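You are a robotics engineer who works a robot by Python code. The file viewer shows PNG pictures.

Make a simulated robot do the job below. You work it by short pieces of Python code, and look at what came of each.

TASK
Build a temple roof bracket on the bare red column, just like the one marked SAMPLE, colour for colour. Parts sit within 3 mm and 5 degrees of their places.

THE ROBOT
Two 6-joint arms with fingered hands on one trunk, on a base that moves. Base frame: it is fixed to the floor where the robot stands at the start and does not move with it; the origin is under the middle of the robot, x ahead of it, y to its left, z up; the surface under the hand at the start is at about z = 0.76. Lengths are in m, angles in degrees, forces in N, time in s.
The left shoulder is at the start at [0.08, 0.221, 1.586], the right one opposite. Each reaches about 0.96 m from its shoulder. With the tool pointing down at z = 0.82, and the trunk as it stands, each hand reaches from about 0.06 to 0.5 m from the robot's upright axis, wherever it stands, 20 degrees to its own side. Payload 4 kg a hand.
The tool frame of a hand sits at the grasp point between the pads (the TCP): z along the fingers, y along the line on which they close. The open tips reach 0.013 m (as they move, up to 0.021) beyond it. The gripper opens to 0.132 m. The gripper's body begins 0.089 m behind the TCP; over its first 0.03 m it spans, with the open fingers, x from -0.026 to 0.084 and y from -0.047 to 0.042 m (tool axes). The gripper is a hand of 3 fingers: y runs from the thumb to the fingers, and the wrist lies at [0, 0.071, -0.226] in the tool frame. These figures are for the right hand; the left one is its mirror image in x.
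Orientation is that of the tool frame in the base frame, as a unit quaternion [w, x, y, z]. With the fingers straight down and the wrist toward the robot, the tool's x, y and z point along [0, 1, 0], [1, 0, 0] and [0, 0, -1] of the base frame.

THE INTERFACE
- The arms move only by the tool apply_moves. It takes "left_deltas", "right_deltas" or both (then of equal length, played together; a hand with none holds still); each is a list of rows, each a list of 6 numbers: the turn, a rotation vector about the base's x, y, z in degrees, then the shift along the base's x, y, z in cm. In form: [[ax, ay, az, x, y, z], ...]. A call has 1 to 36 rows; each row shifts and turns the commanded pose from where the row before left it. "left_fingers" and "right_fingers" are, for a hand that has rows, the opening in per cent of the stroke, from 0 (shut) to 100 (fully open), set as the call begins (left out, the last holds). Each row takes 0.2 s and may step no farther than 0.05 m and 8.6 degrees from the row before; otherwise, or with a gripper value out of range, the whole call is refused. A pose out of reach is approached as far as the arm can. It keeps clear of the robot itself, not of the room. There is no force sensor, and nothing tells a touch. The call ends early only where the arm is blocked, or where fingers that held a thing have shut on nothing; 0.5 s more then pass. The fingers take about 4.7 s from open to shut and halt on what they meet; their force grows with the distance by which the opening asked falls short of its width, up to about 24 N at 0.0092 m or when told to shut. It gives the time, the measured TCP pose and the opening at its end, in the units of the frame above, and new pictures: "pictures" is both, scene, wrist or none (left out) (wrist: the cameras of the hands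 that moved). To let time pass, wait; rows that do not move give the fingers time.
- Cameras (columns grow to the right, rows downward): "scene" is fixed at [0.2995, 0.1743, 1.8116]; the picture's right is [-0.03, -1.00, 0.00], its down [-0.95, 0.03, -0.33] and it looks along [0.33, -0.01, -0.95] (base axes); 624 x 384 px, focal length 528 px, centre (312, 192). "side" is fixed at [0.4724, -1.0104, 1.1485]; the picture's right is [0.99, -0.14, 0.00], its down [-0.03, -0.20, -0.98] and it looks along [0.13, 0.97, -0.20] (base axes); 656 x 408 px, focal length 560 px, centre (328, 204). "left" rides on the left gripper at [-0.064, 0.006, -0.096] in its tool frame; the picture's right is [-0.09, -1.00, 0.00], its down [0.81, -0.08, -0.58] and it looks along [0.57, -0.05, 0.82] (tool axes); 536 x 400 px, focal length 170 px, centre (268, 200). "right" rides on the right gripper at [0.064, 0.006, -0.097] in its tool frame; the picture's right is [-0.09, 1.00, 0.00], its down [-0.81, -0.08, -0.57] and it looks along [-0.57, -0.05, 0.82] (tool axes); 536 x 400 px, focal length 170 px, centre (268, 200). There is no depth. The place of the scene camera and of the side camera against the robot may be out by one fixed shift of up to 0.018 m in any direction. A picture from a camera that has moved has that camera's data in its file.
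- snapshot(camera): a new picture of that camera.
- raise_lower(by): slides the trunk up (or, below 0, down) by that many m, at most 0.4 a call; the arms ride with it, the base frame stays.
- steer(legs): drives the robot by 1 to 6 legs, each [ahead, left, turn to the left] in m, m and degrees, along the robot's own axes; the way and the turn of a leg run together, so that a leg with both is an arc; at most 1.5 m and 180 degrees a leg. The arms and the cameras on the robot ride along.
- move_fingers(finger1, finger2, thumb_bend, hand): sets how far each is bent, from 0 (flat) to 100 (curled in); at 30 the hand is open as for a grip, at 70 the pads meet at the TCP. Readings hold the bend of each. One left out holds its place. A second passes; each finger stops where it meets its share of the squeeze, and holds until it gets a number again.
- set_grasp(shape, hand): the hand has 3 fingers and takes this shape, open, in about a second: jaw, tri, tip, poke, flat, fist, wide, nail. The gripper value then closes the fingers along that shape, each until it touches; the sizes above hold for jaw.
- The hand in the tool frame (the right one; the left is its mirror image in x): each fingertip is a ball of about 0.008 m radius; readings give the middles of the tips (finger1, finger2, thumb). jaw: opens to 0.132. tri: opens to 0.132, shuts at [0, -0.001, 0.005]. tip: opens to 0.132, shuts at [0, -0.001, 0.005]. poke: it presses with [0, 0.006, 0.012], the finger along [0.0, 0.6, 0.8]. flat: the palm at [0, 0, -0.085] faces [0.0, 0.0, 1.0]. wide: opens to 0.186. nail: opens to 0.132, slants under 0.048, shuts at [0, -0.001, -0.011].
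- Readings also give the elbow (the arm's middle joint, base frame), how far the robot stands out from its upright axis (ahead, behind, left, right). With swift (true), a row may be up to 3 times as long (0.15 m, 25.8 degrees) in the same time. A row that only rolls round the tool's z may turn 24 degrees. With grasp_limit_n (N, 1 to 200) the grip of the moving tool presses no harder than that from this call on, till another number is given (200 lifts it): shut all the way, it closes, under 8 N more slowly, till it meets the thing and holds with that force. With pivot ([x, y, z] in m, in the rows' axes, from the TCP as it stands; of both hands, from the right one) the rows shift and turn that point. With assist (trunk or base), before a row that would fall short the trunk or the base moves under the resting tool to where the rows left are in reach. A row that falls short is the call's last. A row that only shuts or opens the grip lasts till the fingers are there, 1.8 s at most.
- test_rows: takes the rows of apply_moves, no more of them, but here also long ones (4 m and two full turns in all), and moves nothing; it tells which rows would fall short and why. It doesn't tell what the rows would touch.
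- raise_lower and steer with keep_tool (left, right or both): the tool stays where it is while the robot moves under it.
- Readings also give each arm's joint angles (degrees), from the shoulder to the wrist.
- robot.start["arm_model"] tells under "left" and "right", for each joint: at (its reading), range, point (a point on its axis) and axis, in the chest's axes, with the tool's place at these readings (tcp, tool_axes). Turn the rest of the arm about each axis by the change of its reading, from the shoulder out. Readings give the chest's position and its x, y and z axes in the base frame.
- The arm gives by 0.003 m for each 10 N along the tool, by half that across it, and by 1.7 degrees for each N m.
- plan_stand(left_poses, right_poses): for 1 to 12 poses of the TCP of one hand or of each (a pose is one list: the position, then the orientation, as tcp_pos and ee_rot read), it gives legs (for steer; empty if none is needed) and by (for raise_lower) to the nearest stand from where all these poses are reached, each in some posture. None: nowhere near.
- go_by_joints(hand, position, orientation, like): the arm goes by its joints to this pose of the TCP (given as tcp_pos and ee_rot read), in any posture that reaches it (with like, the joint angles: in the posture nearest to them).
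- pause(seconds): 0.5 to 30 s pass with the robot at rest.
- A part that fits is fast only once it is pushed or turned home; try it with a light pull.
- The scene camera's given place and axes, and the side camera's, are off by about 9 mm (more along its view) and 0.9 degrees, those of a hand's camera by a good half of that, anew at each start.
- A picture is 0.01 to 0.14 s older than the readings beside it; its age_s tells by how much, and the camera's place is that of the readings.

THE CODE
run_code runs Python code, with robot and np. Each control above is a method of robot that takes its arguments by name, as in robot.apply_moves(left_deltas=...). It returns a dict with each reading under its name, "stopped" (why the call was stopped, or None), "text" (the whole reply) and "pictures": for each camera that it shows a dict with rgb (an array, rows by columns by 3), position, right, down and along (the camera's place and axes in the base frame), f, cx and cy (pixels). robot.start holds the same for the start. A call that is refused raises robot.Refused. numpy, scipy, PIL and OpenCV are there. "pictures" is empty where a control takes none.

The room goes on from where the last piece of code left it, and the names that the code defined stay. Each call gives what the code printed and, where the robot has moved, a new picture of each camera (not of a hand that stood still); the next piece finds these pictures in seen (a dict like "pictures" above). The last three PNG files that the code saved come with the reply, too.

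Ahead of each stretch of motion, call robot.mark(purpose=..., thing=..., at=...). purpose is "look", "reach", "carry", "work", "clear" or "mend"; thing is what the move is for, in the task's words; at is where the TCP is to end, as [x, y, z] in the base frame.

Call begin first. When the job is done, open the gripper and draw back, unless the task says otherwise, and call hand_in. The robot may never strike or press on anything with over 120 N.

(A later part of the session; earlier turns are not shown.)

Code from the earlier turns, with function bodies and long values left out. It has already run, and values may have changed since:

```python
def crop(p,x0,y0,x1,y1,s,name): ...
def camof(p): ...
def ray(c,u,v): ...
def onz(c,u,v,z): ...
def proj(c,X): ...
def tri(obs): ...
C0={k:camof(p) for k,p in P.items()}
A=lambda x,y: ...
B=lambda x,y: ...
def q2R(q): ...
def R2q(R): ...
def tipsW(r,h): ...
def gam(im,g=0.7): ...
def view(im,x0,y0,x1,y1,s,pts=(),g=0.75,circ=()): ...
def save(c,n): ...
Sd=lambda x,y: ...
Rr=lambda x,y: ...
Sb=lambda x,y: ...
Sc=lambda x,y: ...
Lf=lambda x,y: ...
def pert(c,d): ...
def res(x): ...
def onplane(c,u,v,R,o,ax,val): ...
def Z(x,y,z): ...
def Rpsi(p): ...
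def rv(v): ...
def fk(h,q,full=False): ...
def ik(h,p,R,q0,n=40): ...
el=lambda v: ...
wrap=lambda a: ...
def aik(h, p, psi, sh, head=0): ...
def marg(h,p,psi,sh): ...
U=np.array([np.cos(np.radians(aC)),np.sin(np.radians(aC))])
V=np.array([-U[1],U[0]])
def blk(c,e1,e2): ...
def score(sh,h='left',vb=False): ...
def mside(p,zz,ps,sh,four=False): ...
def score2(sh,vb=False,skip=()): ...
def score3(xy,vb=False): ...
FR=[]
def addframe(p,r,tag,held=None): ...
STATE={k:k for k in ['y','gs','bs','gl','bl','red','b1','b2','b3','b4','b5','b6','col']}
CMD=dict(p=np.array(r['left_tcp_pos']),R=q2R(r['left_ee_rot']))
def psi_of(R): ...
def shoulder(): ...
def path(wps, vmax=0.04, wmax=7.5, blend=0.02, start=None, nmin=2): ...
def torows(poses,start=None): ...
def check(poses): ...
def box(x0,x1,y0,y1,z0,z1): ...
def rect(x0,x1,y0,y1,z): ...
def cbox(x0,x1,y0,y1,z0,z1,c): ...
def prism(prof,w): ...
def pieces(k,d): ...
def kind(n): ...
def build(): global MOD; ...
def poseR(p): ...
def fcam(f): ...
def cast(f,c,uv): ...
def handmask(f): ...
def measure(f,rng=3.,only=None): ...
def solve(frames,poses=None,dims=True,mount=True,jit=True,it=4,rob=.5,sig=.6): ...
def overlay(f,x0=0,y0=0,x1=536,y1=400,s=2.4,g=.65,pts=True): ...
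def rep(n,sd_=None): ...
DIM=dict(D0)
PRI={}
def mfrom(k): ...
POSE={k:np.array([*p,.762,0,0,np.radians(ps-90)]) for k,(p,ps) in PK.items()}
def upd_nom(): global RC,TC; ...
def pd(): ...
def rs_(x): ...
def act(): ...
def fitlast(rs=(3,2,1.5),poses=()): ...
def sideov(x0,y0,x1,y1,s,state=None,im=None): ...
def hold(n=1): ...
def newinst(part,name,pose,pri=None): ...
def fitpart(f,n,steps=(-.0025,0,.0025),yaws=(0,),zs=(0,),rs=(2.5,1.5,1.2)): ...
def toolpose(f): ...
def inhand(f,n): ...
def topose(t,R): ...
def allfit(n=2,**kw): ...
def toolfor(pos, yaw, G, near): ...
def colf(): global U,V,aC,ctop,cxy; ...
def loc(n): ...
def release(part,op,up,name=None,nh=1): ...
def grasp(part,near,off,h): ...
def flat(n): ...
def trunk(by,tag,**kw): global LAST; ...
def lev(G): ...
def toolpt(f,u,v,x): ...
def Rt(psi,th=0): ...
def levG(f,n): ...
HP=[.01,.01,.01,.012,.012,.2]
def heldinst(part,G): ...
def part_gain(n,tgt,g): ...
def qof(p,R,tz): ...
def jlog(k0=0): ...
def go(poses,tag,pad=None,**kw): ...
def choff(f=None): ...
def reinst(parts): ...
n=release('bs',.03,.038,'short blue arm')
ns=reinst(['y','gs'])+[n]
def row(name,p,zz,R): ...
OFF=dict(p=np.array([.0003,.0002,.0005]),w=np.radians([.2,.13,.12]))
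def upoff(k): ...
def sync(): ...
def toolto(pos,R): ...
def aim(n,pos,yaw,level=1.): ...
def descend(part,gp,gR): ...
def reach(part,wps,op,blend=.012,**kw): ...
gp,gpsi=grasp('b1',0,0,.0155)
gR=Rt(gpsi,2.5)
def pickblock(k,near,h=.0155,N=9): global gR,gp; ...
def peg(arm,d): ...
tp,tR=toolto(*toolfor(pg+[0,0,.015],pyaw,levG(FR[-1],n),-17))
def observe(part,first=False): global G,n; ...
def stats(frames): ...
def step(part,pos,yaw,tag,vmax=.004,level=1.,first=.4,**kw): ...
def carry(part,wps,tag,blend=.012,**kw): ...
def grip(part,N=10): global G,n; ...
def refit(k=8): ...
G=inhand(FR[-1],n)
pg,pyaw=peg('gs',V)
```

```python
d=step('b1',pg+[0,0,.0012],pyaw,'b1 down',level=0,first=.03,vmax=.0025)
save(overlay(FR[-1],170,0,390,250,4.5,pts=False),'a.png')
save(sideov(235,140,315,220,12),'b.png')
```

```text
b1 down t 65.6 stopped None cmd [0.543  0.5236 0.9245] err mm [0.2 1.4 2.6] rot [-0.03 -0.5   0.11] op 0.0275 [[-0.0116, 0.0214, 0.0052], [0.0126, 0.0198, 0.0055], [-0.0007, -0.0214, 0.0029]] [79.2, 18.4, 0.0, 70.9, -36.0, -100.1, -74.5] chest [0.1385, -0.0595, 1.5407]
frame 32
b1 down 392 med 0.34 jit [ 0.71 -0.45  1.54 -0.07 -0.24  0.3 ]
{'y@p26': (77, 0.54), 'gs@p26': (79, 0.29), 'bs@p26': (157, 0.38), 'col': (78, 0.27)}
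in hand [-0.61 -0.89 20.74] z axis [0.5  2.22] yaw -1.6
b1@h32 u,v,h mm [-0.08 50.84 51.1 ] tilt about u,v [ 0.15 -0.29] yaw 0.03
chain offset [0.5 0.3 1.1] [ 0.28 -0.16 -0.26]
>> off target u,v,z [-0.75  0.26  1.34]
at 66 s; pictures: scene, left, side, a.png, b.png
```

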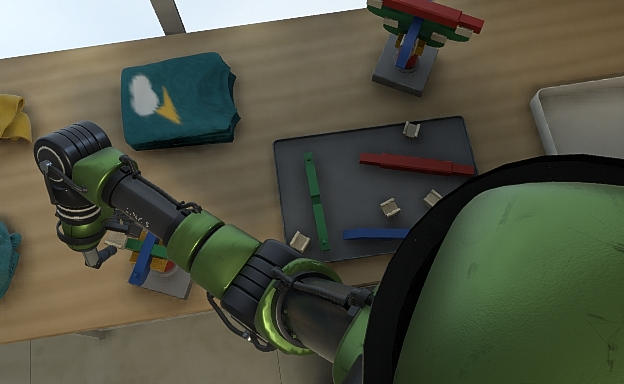

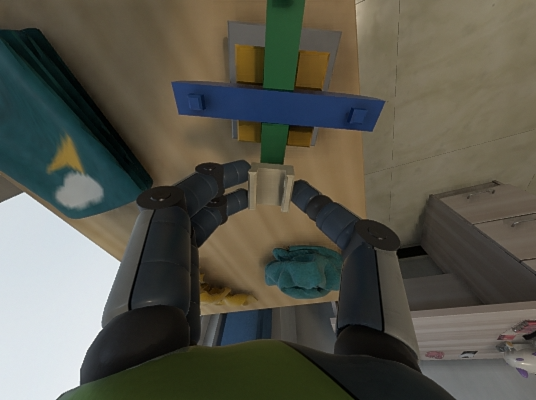

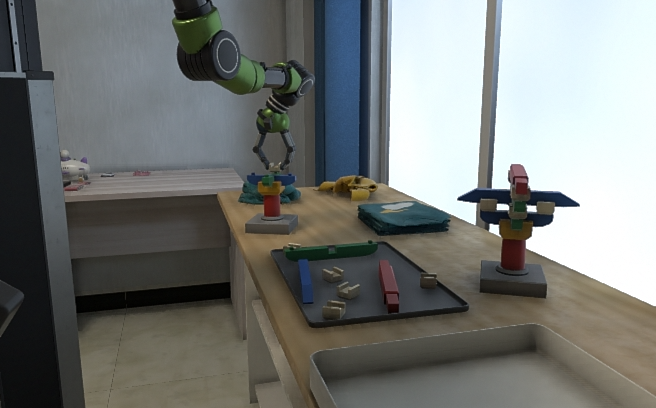

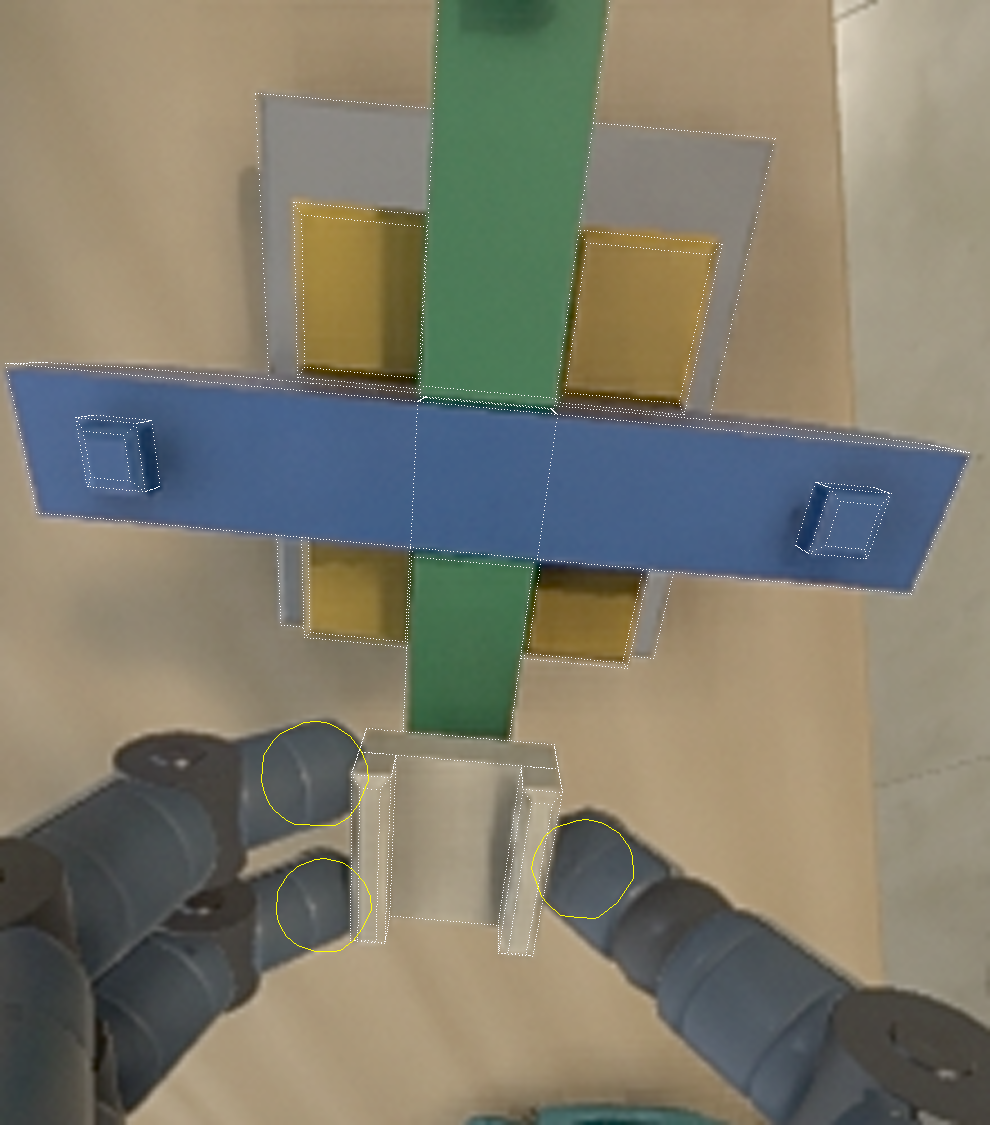

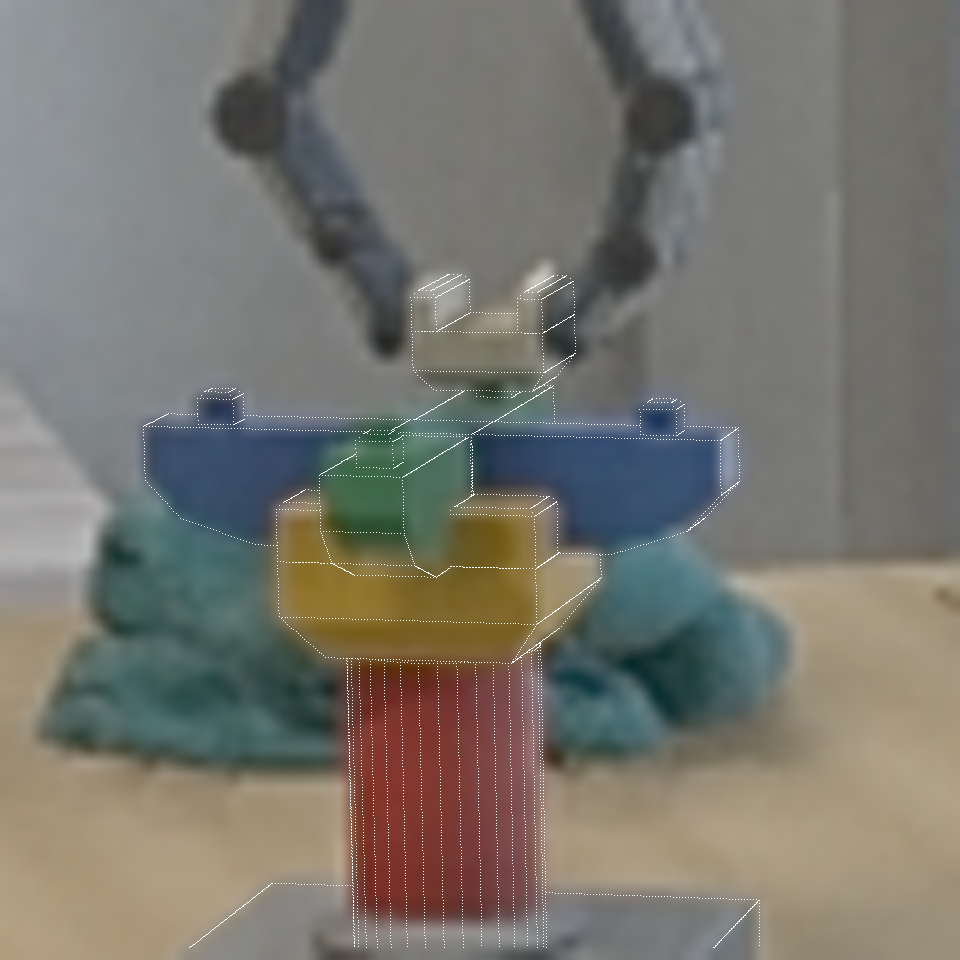

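```python
def freefit(parts,init=None,sig=[.002,.002,.002,.08,.08,.03]):
    f=FR[-1];out=[]
    for k in parts:
        nn=k+'@t%d'%(len(FR)-1);POSE[nn]=POSE[STATE[k]].copy();PRI[nn]=(POSE[nn].copy(),np.array(sig));f['state'][k]=nn;out.append(nn)
        if init and k in init: POSE[nn]+=init[k]
    fs=dict(name='side',cam=C0['side'],rgb=robot.snapshot(camera='side')['pictures']['side']['rgb'],state=dict(f['state']),use=out,tag='side')
    for rg in (3,2,2,1.5,1.5):
        measure(f,rg);measure(fs,1.3);s=solve([f,fs],poses=out,dims=False,mount=False,rob=rg/3)
        for k,v in list(f['state'].items()):
            if '@h' in v: heldinst(k,G)
    stats([f,fs])
    for k in out: loc(k);print('   sd',np.round(s[('p',k)]*[1e3,1e3,1e3,57,57,57],2))
    return out,fs
tl=np.r_[0,0,0,-U*.05,0]
out,fs=freefit(['y','gs','bs'],init=dict(gs=tl+[0,0,.0015,0,0,0],bs=tl*.7+[0,0,.0015,0,0,0]))
loc(n);p=POSE[out[1]];pt=p[:3]+poseR(p)@[.05,0,.033];print('peg top in block frame',poseR(POSE[n]).T@(pt-POSE[n][:3])*1e3);choff()
save(overlay(FR[-1],170,0,390,250,4.5,pts=False),'a.png');save(overlay(fs,235,140,315,220,12,pts=False),'b.png')
```

```text
b1 down 505 med 0.14 jit [ 0.42 -0.19  1.01 -0.1   0.01  0.01]
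side 35 med 0.17 jit [0. 0. 0. 0. 0. 0.]
y@t32 u,v,h mm [-0.43 -0.69  0.42] tilt about u,v [-0.41  1.08] yaw 0.22
   sd [0.67 0.63 0.45 1.18 1.36 0.2 ]
gs@t32 u,v,h mm [ 0.28  0.21 22.78] tilt about u,v [-2.97  0.28] yaw 0.61
   sd [1.07 1.67 0.76 1.16 2.45 0.18]
bs@t32 u,v,h mm [ 0.31 -0.31 23.46] tilt about u,v [-2.66 -0.18] yaw 0.34
   sd [0.13 0.14 0.27 0.25 0.31 0.09]
b1@h32 u,v,h mm [-0.33 50.77 51.71] tilt about u,v [ 0.16 -0.25] yaw 0.42
peg top in block frame [ 1.0805 -0.2443  1.4409]
chain offset [0.3 0.3 1.7] [ 0.3  -0.13  0.13]
at 66 s; pictures: a.png, b.png
```

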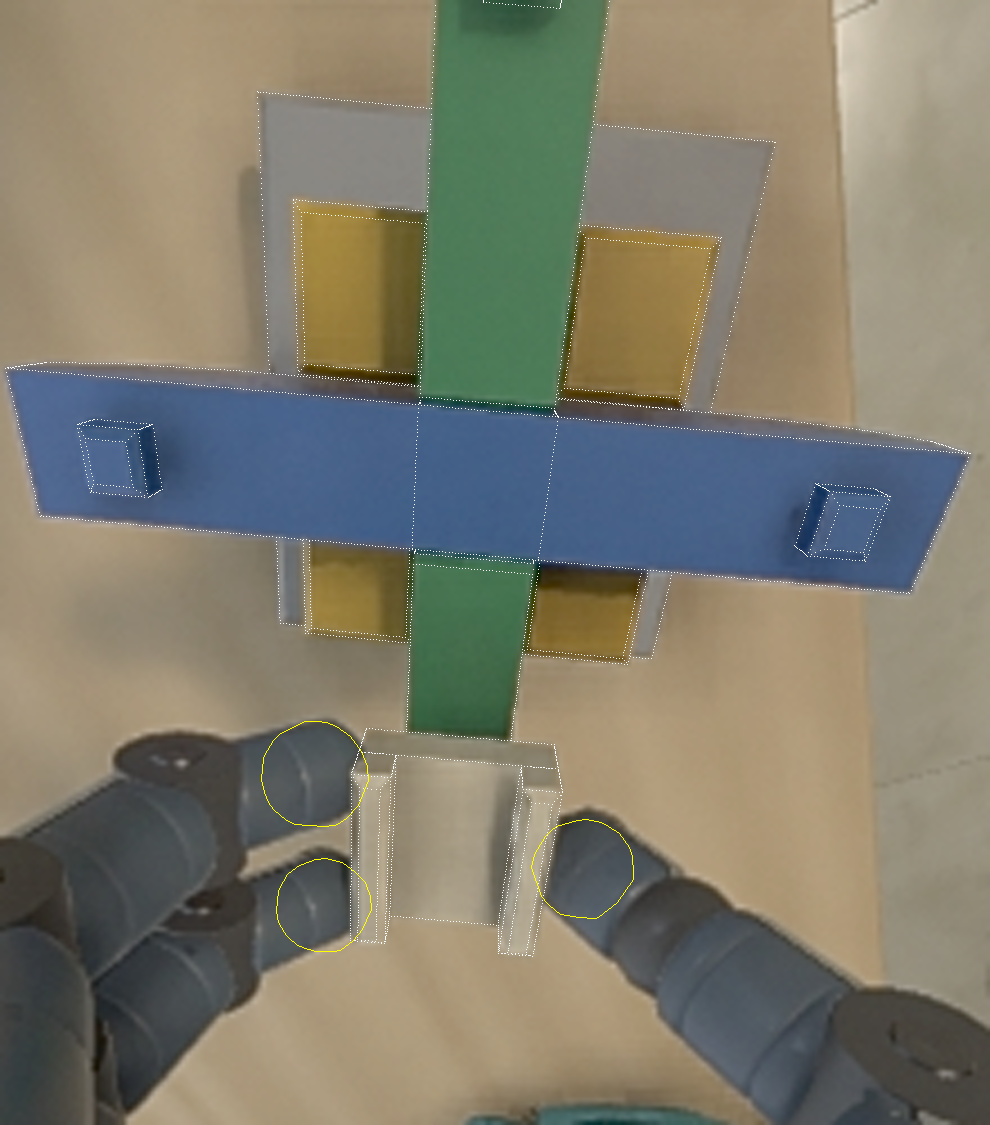

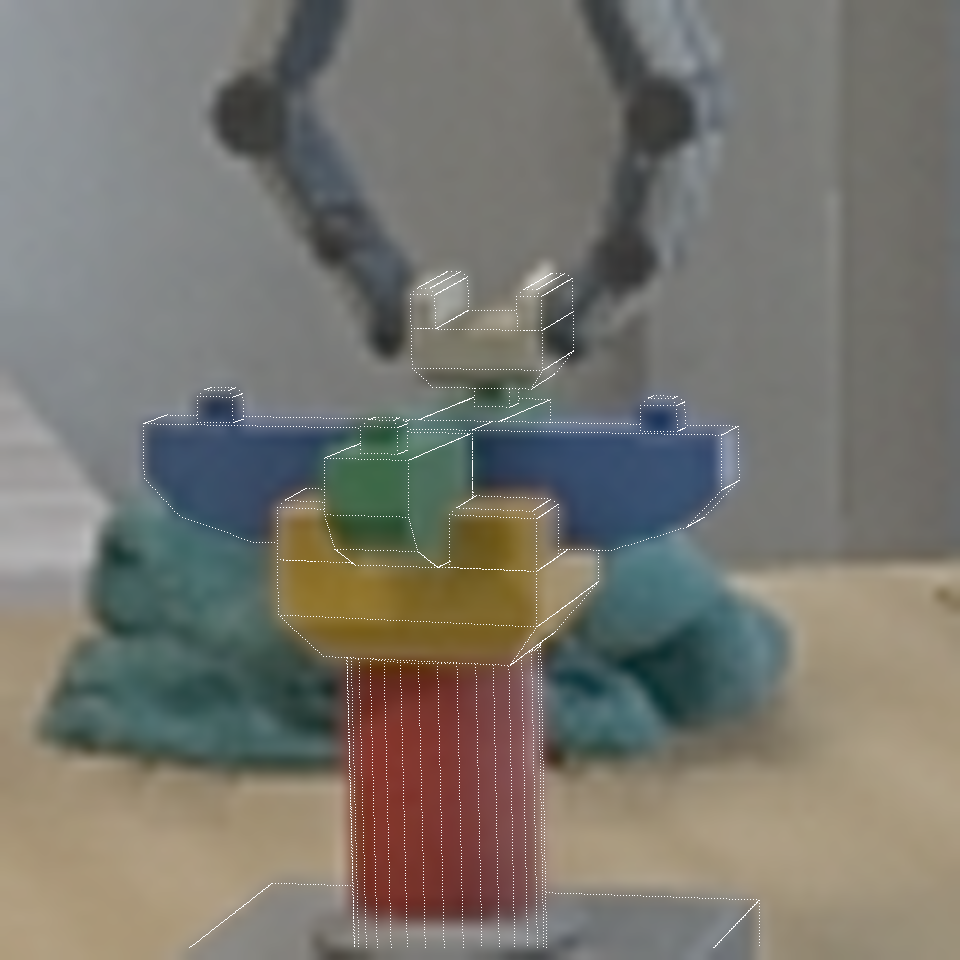

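```python
def nudge(part,du,dv,dz,tag,dyaw=0):
    sync();tp=CMD['p']+np.r_[du*U+dv*V,dz]/1e3;tR=rv([0,0,np.radians(dyaw)])@CMD['R']
    go(path([(tp,tR)],vmax=.003,blend=0),tag);observe(part)
robot.mark(purpose="work",thing="small cream block onto the green arm's peg",at=[float(v) for v in CMD['p']])
nudge('b1',.4,.9,.6,'b1 ease')
out,fs=freefit(['y','gs','bs'],init=dict(gs=tl*.4,bs=tl*.3))
loc(n);p=POSE[out[1]];pt=p[:3]+poseR(p)@[.05,0,.033];print('peg top in block frame',poseR(POSE[n]).T@(pt-POSE[n][:3])*1e3);choff()
save(overlay(FR[-1],170,0,390,250,4.5,pts=False),'a.png');save(overlay(fs,235,140,315,220,12,pts=False),'b.png')
```

```text
b1 ease t 66.6 stopped None cmd [0.5429 0.5246 0.9257] err mm [-0.6 -0.1  0.8] rot [-0.23 -0.09  0.37] op 0.0274 [[-0.0116, 0.0214, 0.0052], [0.0126, 0.0198, 0.0055], [-0.0007, -0.0214, 0.0029]] [79.3, 18.5, 0.0, 70.7, -36.0, -100.0, -74.5] chest [0.1387, -0.0594, 1.5407]
frame 33
b1 ease 360 med 0.28 jit [ 0.54  1.11  1.38  0.11 -0.36  0.5 ]
{'y@p26': (83, 0.22), 'gs@p26': (81, 0.28), 'bs@p26': (115, 0.22), 'col': (80, 0.42)}
in hand [-0.75 -1.01 21.23] z axis [0.78 2.22] yaw -1.09
b1@h33 u,v,h mm [-0.15 51.8  50.84] tilt about u,v [-0.42 -0.25] yaw -0.72
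b1 ease 393 med 0.13 jit [0.25 0.78 0.82 0.02 0.05 0.02]
side 37 med 0.25 jit [0. 0. 0. 0. 0. 0.]
y@t33 u,v,h mm [-0.36 -0.26  1.2 ] tilt about u,v [0.05 1.05] yaw 0.2
   sd [0.59 0.61 0.44 1.14 1.21 0.19]
gs@t33 u,v,h mm [ 0.07  0.06 22.48] tilt about u,v [-0.15  0.62] yaw 0.86
   sd [1.05 1.66 0.76 1.2  2.45 0.13]
bs@t33 u,v,h mm [ 0.29  0.15 23.34] tilt about u,v [ 0.22 -0.17] yaw 0.76
   sd [0.22 0.63 0.28 1.44 0.57 0.12]
b1@h33 u,v,h mm [-0.67 51.37 51.2 ] tilt about u,v [-0.35 -0.19] yaw -0.09
peg top in block frame [-1.2487 -0.3678  4.1548]
chain offset [-0.3  0.4  1. ] [ 0.09 -0.02  0.14]
at 67 s; pictures: scene, side, a.png, b.png
```

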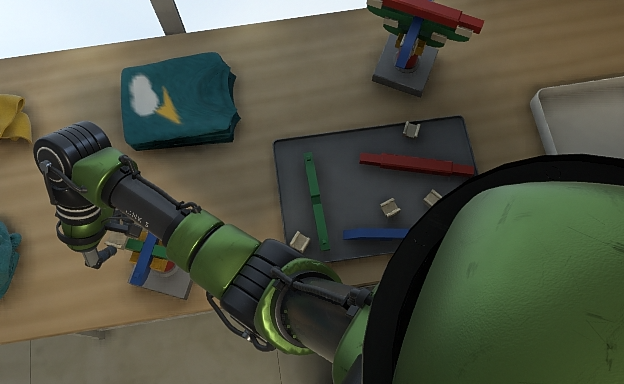

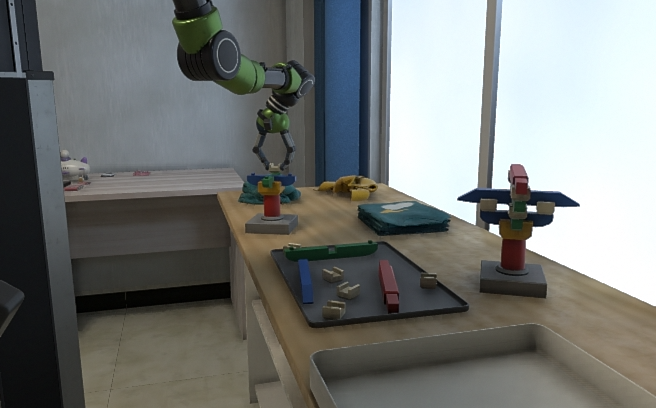

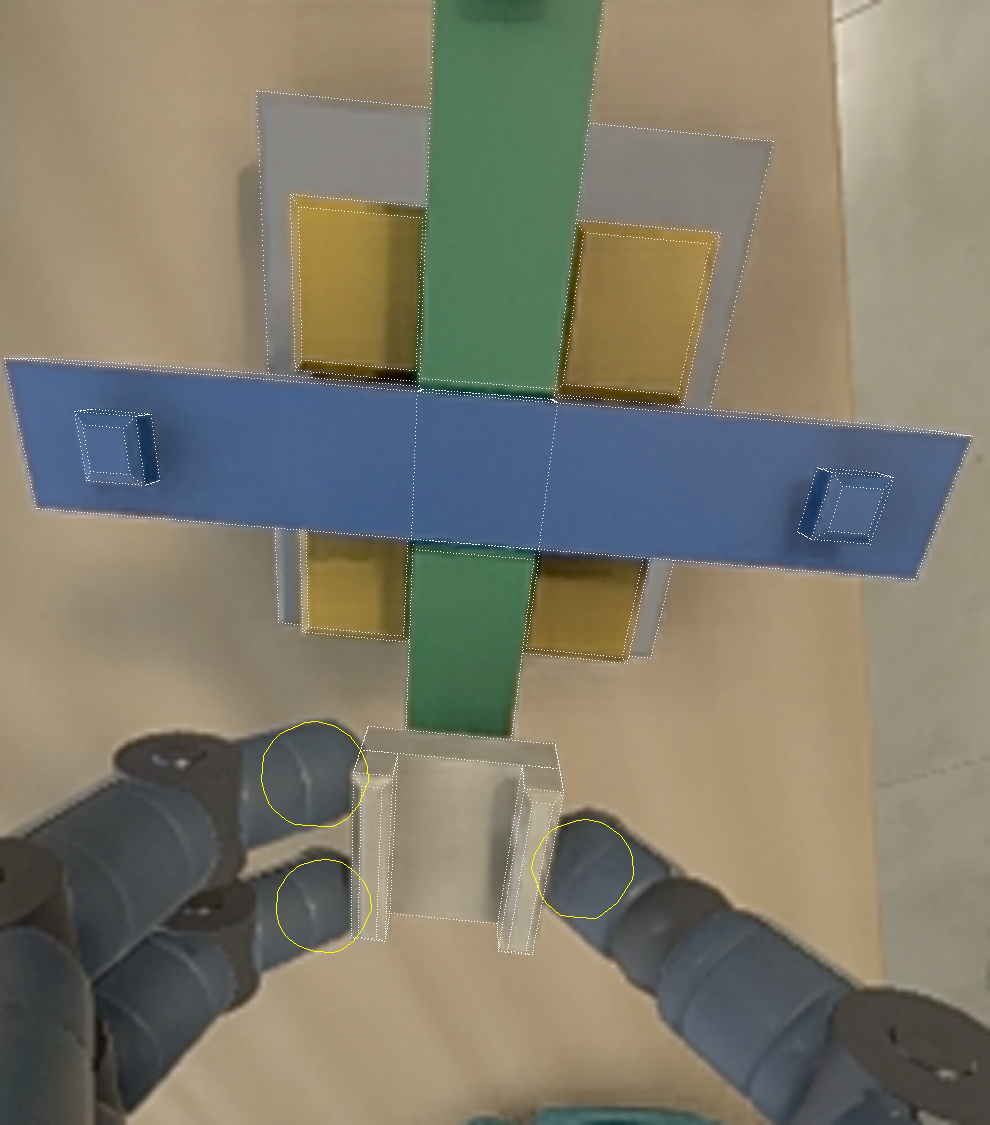

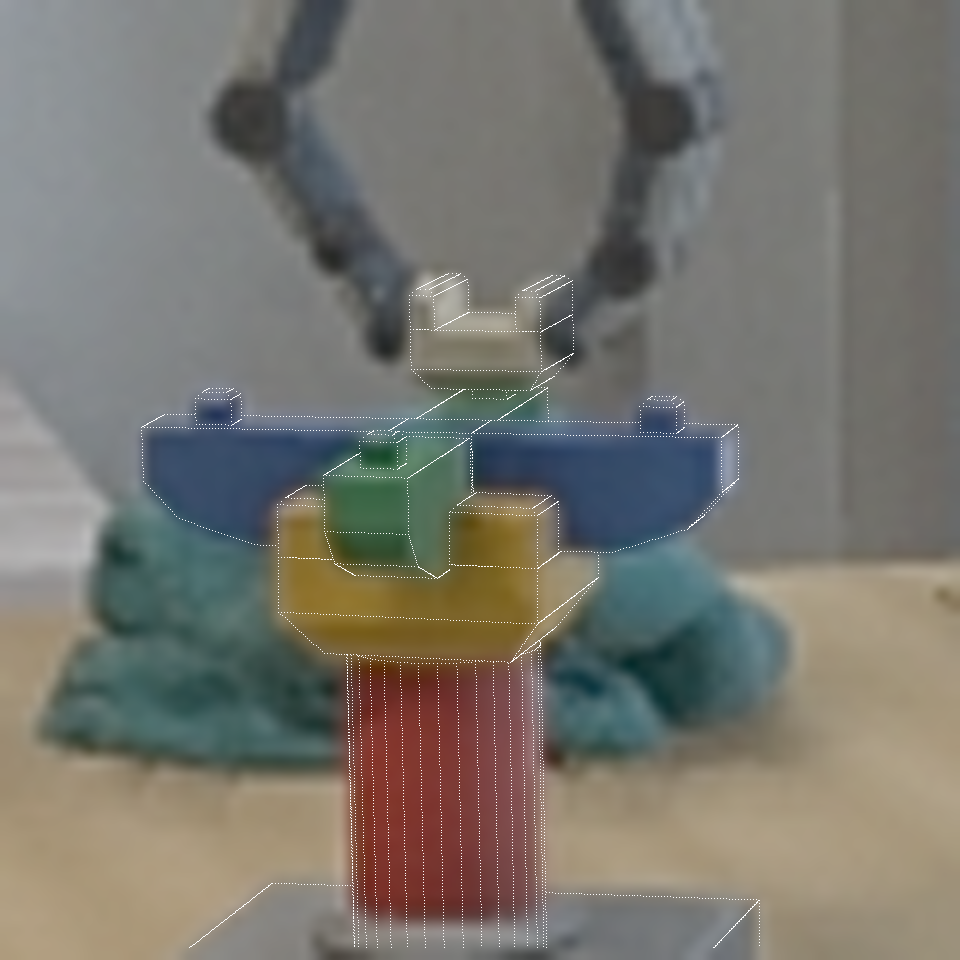

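```python
PLACED=['y','gs','bs']
def release(part,op,up,name,z,lower=None):
    global n
    sync();n0=STATE[part]
    if lower is not None: go([(CMD['p']+np.array(lower)*k,CMD['R']) for k in (.5,1,1,1)],'seat',pic=False)
    robot.mark(purpose="clear",thing=name,at=[float(v) for v in CMD['p']+[0,0,up]])
    go(hold(),'open',op=op,pic=False)
    go(path([(CMD['p']+[0,0,up],CMD['R'])],vmax=.02),'above '+part,pad=0);upd_nom()
    n=part+'@p%d'%(len(FR)-1);p=POSE[n0].copy();p[2:5]=[z,0,0];newinst(part,n,p,[.001,.001,.002,.01,.01,.06])
    ns=reinst(PLACED)+[n];fitlast(poses=ns)
    for k in ns: loc(k)
    PLACED.append(part)
    POSE[n][3:5]=0;p=POSE[n].copy();p[2]=z;PRI[n]=(p,np.array([.001,.001,.0005,.002,.002,.06]))
def fitlast(rs=(3,2,1.5),poses=()):
    f=FR[-1]
    for rg in rs:
        measure(f,rg);s=solve([f],poses=list(poses),dims=False,mount=False,rob=rg/3)
    stats([f])
    for n in poses:
        if '@' not in n: rep(n,s)
    return s
for k,o_ in zip(['y','gs','bs'],out):
    nn=k+'@p33';POSE[nn]=POSE[STATE[k]].copy();POSE[nn][5]=POSE[o_][5];POSE[nn][:2]=(POSE[nn][:2]+POSE[o_][:2])/2;STATE[k]=nn
release('b1',.041,.036,'small cream block',pg[2],lower=np.r_[-.0003*V,-.0016])
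save(overlay(FR[-1],170,0,390,250,4.5,pts=False),'a.png');save(sideov(235,140,315,220,12),'b.png')
```

```text
seat t 67.5 stopped None cmd [0.5428 0.5243 0.9241] err mm [-0.1  0.2  0.3] rot [-0.23 -0.09  0.37] op 0.0275 [[-0.0123, 0.0208, 0.0045], [0.0126, 0.0198, 0.0055], [0.0, -0.0217, 0.0038]] [79.1, 18.6, 0.0, 70.4, -36.0, -99.9, -74.3] chest [0.1387, -0.0593, 1.5407]
open t 68.7 stopped None cmd [0.5428 0.5243 0.9241] err mm [-0.1  0.2  0.3] rot [-0.23 -0.09  0.37] op 0.0411 [[-0.0117, 0.0282, 0.0049], [0.0117, 0.0275, 0.0043], [-0.0004, -0.029, 0.0038]] [79.2, 18.6, 0.0, 70.4, -36.0, -99.9, -74.3] chest [0.1387, -0.0594, 1.5407]
above b1 t 70.0 stopped None cmd [0.5428 0.5243 0.9601] err mm [-0.4 -1.  -0.5] rot [-0.23 -0.09  0.37] op 0.0413 [[-0.0117, 0.0282, 0.0049], [0.0125, 0.0283, 0.0051], [-0.0004, -0.029, 0.0038]] [79.2, 18.1, 0.0, 77.0, -36.8, -104.8, -78.0] chest [0.1386, -0.0594, 1.5407]
frame 34
above b1 351 med 0.15 jit [ 0.24  0.35 -0.91  0.1   0.01 -0.01]
y@p34 u,v,h mm [ 0.01 -0.03  0.53] tilt about u,v [-0.06 -0.01] yaw 0.22
gs@p34 u,v,h mm [ 0.28 -0.44 22.66] tilt about u,v [ 0.04 -0.01] yaw 0.69
bs@p34 u,v,h mm [ 0.18  0.39 22.9 ] tilt about u,v [-0.    0.01] yaw 0.76
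b1@p34 u,v,h mm [ 0.09 51.26 48.08] tilt about u,v [-0.08  0.08] yaw 0.48
at 70 s; pictures: scene, left, side, a.png, b.png
```

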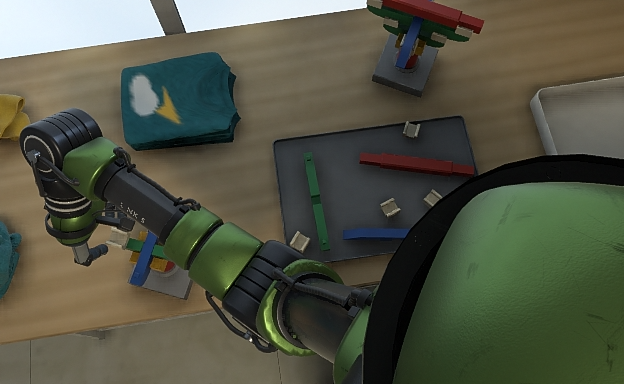

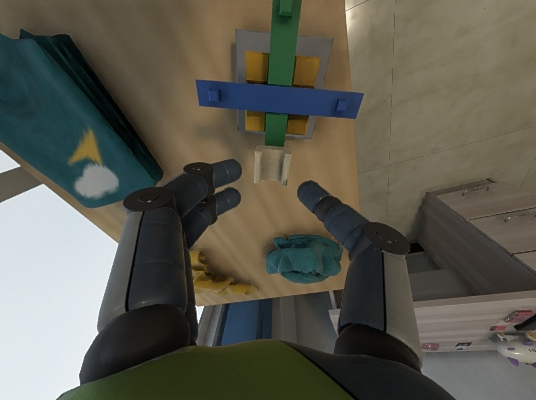

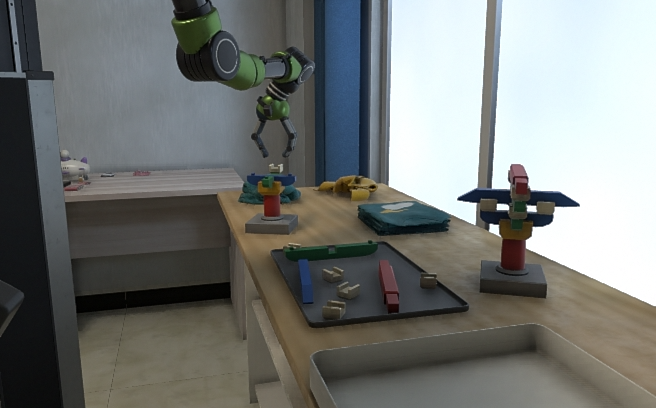

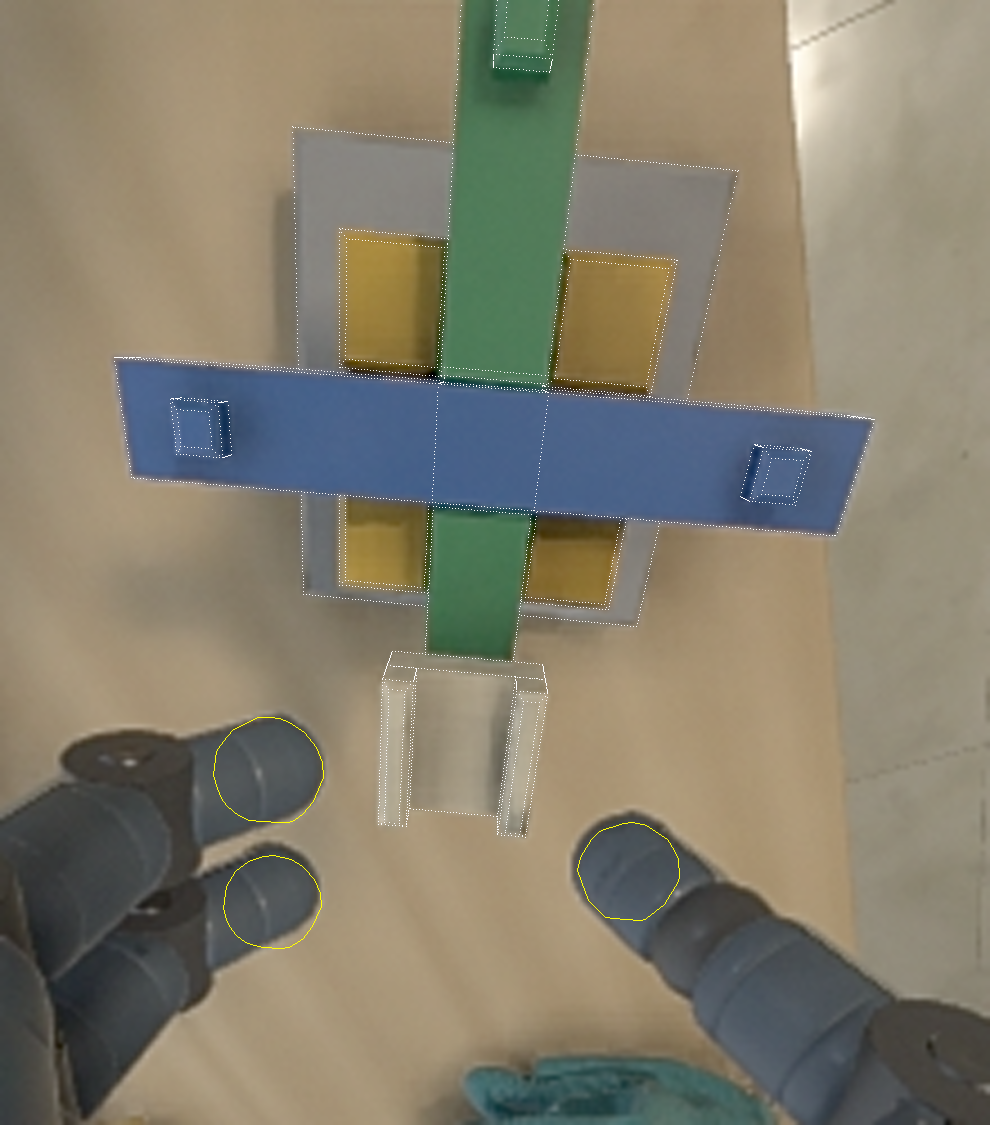

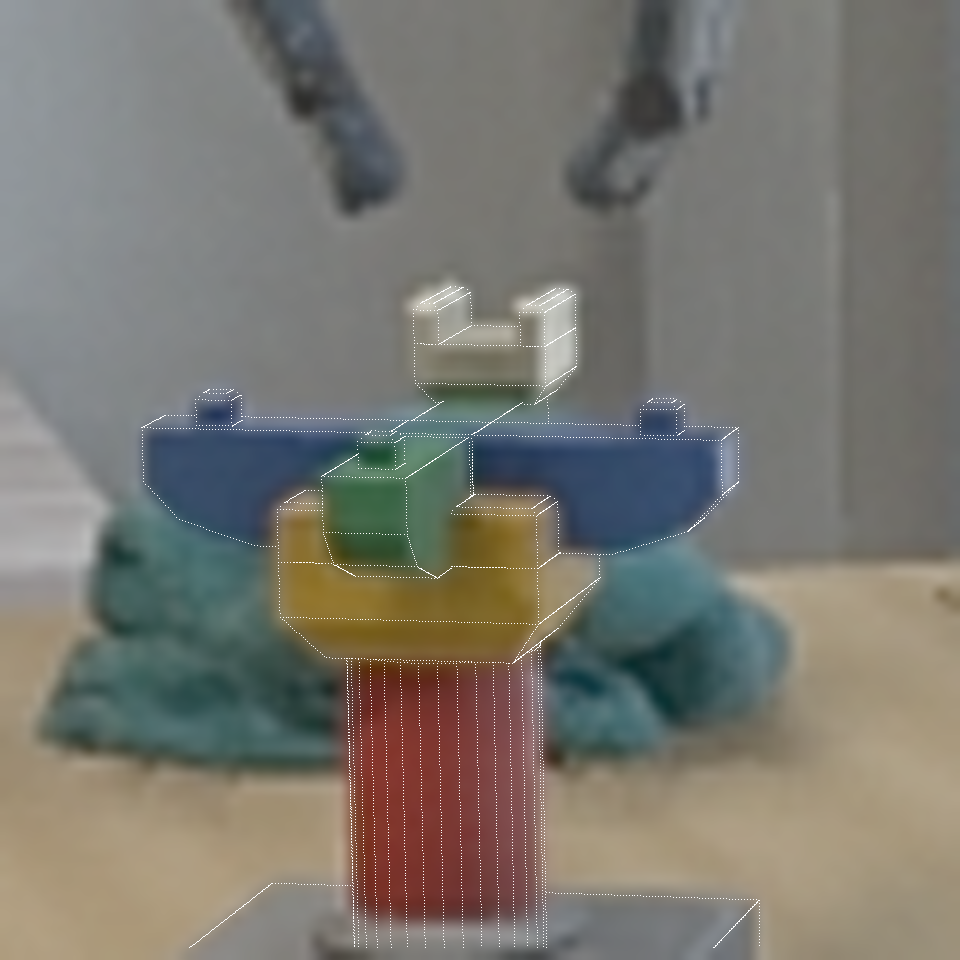

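```python
gp,gpsi=grasp('b5',-40,0,.0155);gR=Rt(gpsi,2.5);sync()
wps=[((.575,.43,.96),Rt(-26,3)),((.65,.2,.865),Rt(-42,3)),(gp+[.002,.02,.048],gR),(gp+[0,0,.028],gR)]
ps=path(wps,blend=.012);check(ps+[(gp,gR)])
```

```text
[0.5489 0.5065 0.9601] -19.9 (np.float64(0.601), array([  77.,   16.,    0.,   79.,  -37., -106.,  -78.]))
[0.5598 0.4744 0.9601] -22.5 (np.float64(0.585), array([  74.,   13.,    0.,   84.,  -37., -107.,  -78.]))
[0.572  0.4388 0.9599] -25.3 (np.float64(0.57), array([  70.,   10.,    0.,   88.,  -37., -109.,  -78.]))
[0.5832 0.4049 0.9496] -27.7 (np.float64(0.564), array([  65.,    7.,    0.,   89.,  -36., -109.,  -76.]))
[0.5941 0.3716 0.9359] -30.1 (np.float64(0.562), array([  61.,    5.,    0.,   90.,  -35., -109.,  -72.]))
[0.6049 0.3382 0.9221] -32.4 (np.float64(0.564), array([  56.,    4.,    0.,   89.,  -34., -109.,  -69.]))
[0.6158 0.3049 0.9083] -34.7 (np.float64(0.568), array([  51.,    3.,    0.,   88.,  -33., -109.,  -65.]))
[0.6267 0.2716 0.8946] -37.0 (np.float64(0.575), array([  45.,    2.,    0.,   86.,  -32., -108.,  -62.]))
[0.6375 0.2383 0.8808] -39.3 (np.float64(0.584), array([  40.,    2.,    0.,   84.,  -31., -108.,  -58.]))
[0.648  0.2048 0.8673] -41.6 (np.float64(0.595), array([  35.,    3.,    0.,   81.,  -29., -107.,  -54.]))
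[0.649  0.1682 0.8605] -42.2 (np.float64(0.598), array([  30.,    3.,    0.,   80.,  -27., -109.,  -49.]))
[0.6478 0.131  0.8552] -42.4 (np.float64(0.601), array([  24.,    3.,    0.,   79.,  -25., -110.,  -43.]))
[0.6467 0.0937 0.8499] -42.6 (np.float64(0.607), array([  19.,    3.,    0.,   78.,  -22., -111.,  -38.]))
[0.6455 0.0564 0.8446] -42.8 (np.float64(0.615), array([  13.,    4.,    0.,   75.,  -19., -112.,  -32.]))
[0.6444 0.0192 0.8392] -43.0 (np.float64(0.625), array([   8.,    6.,    0.,   72.,  -16., -112.,  -27.]))
[ 0.6432 -0.0181  0.8339] -43.2 (np.float64(0.637), array([   3.,    9.,    0.,   68.,  -13., -112.,  -21.]))
[ 0.6418 -0.0489  0.8236] -43.4 (np.float64(0.652), array([  -1.,   11.,    0.,   63.,  -11., -110.,  -17.]))
[ 0.6404 -0.0622  0.8105] -43.4 (np.float64(0.665), array([  -3.,   13.,    0.,   57.,   -9., -107.,  -15.]))
[ 0.6404 -0.0622  0.7825] -43.4 (np.float64(0.687), array([  -3.,   17.,    0.,   48.,   -9., -101.,  -14.]))
every row is in reach
left fingertips at the last pose, as now bent (base frame): [[0.653, -0.09, 0.779], [0.67, -0.074, 0.779], [0.619, -0.043, 0.777]]
at 70 s; pictures: scene, side
```

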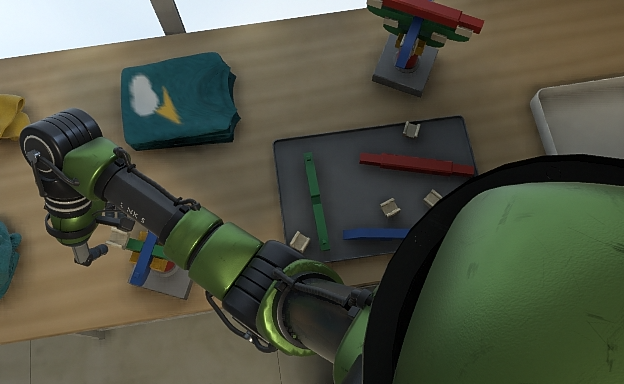

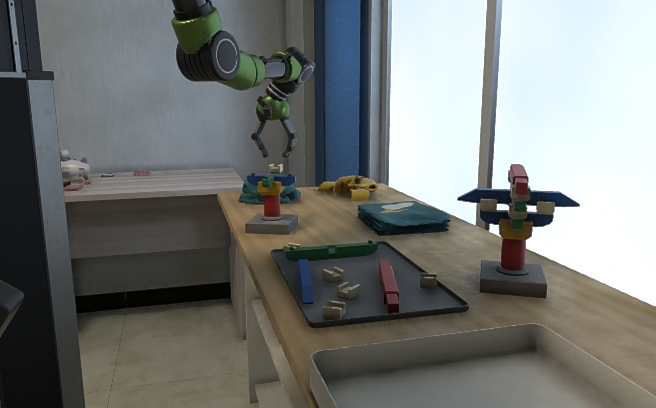

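```python
OFF['p'][:]=[.0003,.0004,.0008]
robot.mark(purpose="reach",thing="small cream block",at=[float(v) for v in gp])
reach('b5',wps,None)
save(overlay(FR[-1],110,0,430,280,3.6,pts=False),'a.png')
pickblock('b5',-40)
save(overlay(FR[-1],190,120,350,250,7,pts=False),'b.png')
```

```text
hover b5 t 74.2 stopped None cmd [ 0.6404 -0.0622  0.8105] err mm [0.7 1.2 2.3] rot [0.03 0.22 0.29] op 0.0414 [[-0.0117, 0.0282, 0.0049], [0.0125, 0.0283, 0.0051], [-0.0004, -0.029, 0.0038]] [-2.5, 12.8, 0.0, 59.3, -9.3, -108.5, -15.0] chest [0.1368, -0.0616, 1.5405]
frame 35
actual [642.  -61.5 813.9] psi -43.06 -cmd [1.5 0.7 3.4] [-0.05  0.26  0.29]
hover b5 728 med 0.09 jit [ 0.33 -0.01  0.98 -0.01  0.01  0.05]
hover b5 728 med 0.09 jit [ 0.33 -0.02  0.98 -0.01  0.01  0.05]
b5       [640.5  -62.33 762.5 ] [-0.    0.   45.99] ('sd', array([0.14, 0.14, 0.01, 0.01, 0.01, 0.68]))
chain offset [1.9 1.8 3.4] [0.2  0.14 0.05]
at b5 t 75.4 stopped None cmd [ 0.6408 -0.062   0.7825] err mm [-1.2  0.2 -0. ] rot [0.04 0.22 0.42] op 0.0414 [[-0.0117, 0.0282, 0.0049], [0.0125, 0.0283, 0.0051], [-0.0004, -0.029, 0.0038]] [-2.8, 15.8, 0.0, 49.2, -9.1, -101.5, -14.0] chest [0.1367, -0.0616, 1.5405]
frame 36
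at b5 896 med 0.09 jit [-1.22 -0.6  -0.24  0.01  0.09 -0.01]
in hand [ 0.01  0.04 19.67] z axis [-0.24  2.27] yaw 0.4
off [-0.8194  0.3275 -0.3474]
chain offset [0.1 1.3 1.5] [0.21 0.37 0.29]
grip b5 t 76.8 stopped None cmd [ 0.6403 -0.0618  0.7823] err mm [-0.9 -0.2 -0.1] rot [-0.1   0.07  0.18] op 0.0262 [[-0.0123, 0.0219, 0.0049], [0.0118, 0.022, 0.0051], [0.0001, -0.0213, 0.0034]] [-2.8, 15.9, 0.0, 49.1, -9.1, -101.4, -14.0] chest [0.1367, -0.0615, 1.5405]
frame 37
grip b5 846 med 0.09 jit [-1.16 -0.6  -0.27 -0.01  0.08 -0.01]
b5@g37   [640.36 -62.61 762.5 ] [-0.08  0.16 46.16] 
in hand [ 0.05  0.11 19.32] z axis [-0.07  2.35] yaw 0.22
at 77 s; pictures: scene, left, side, a.png, b.png
```

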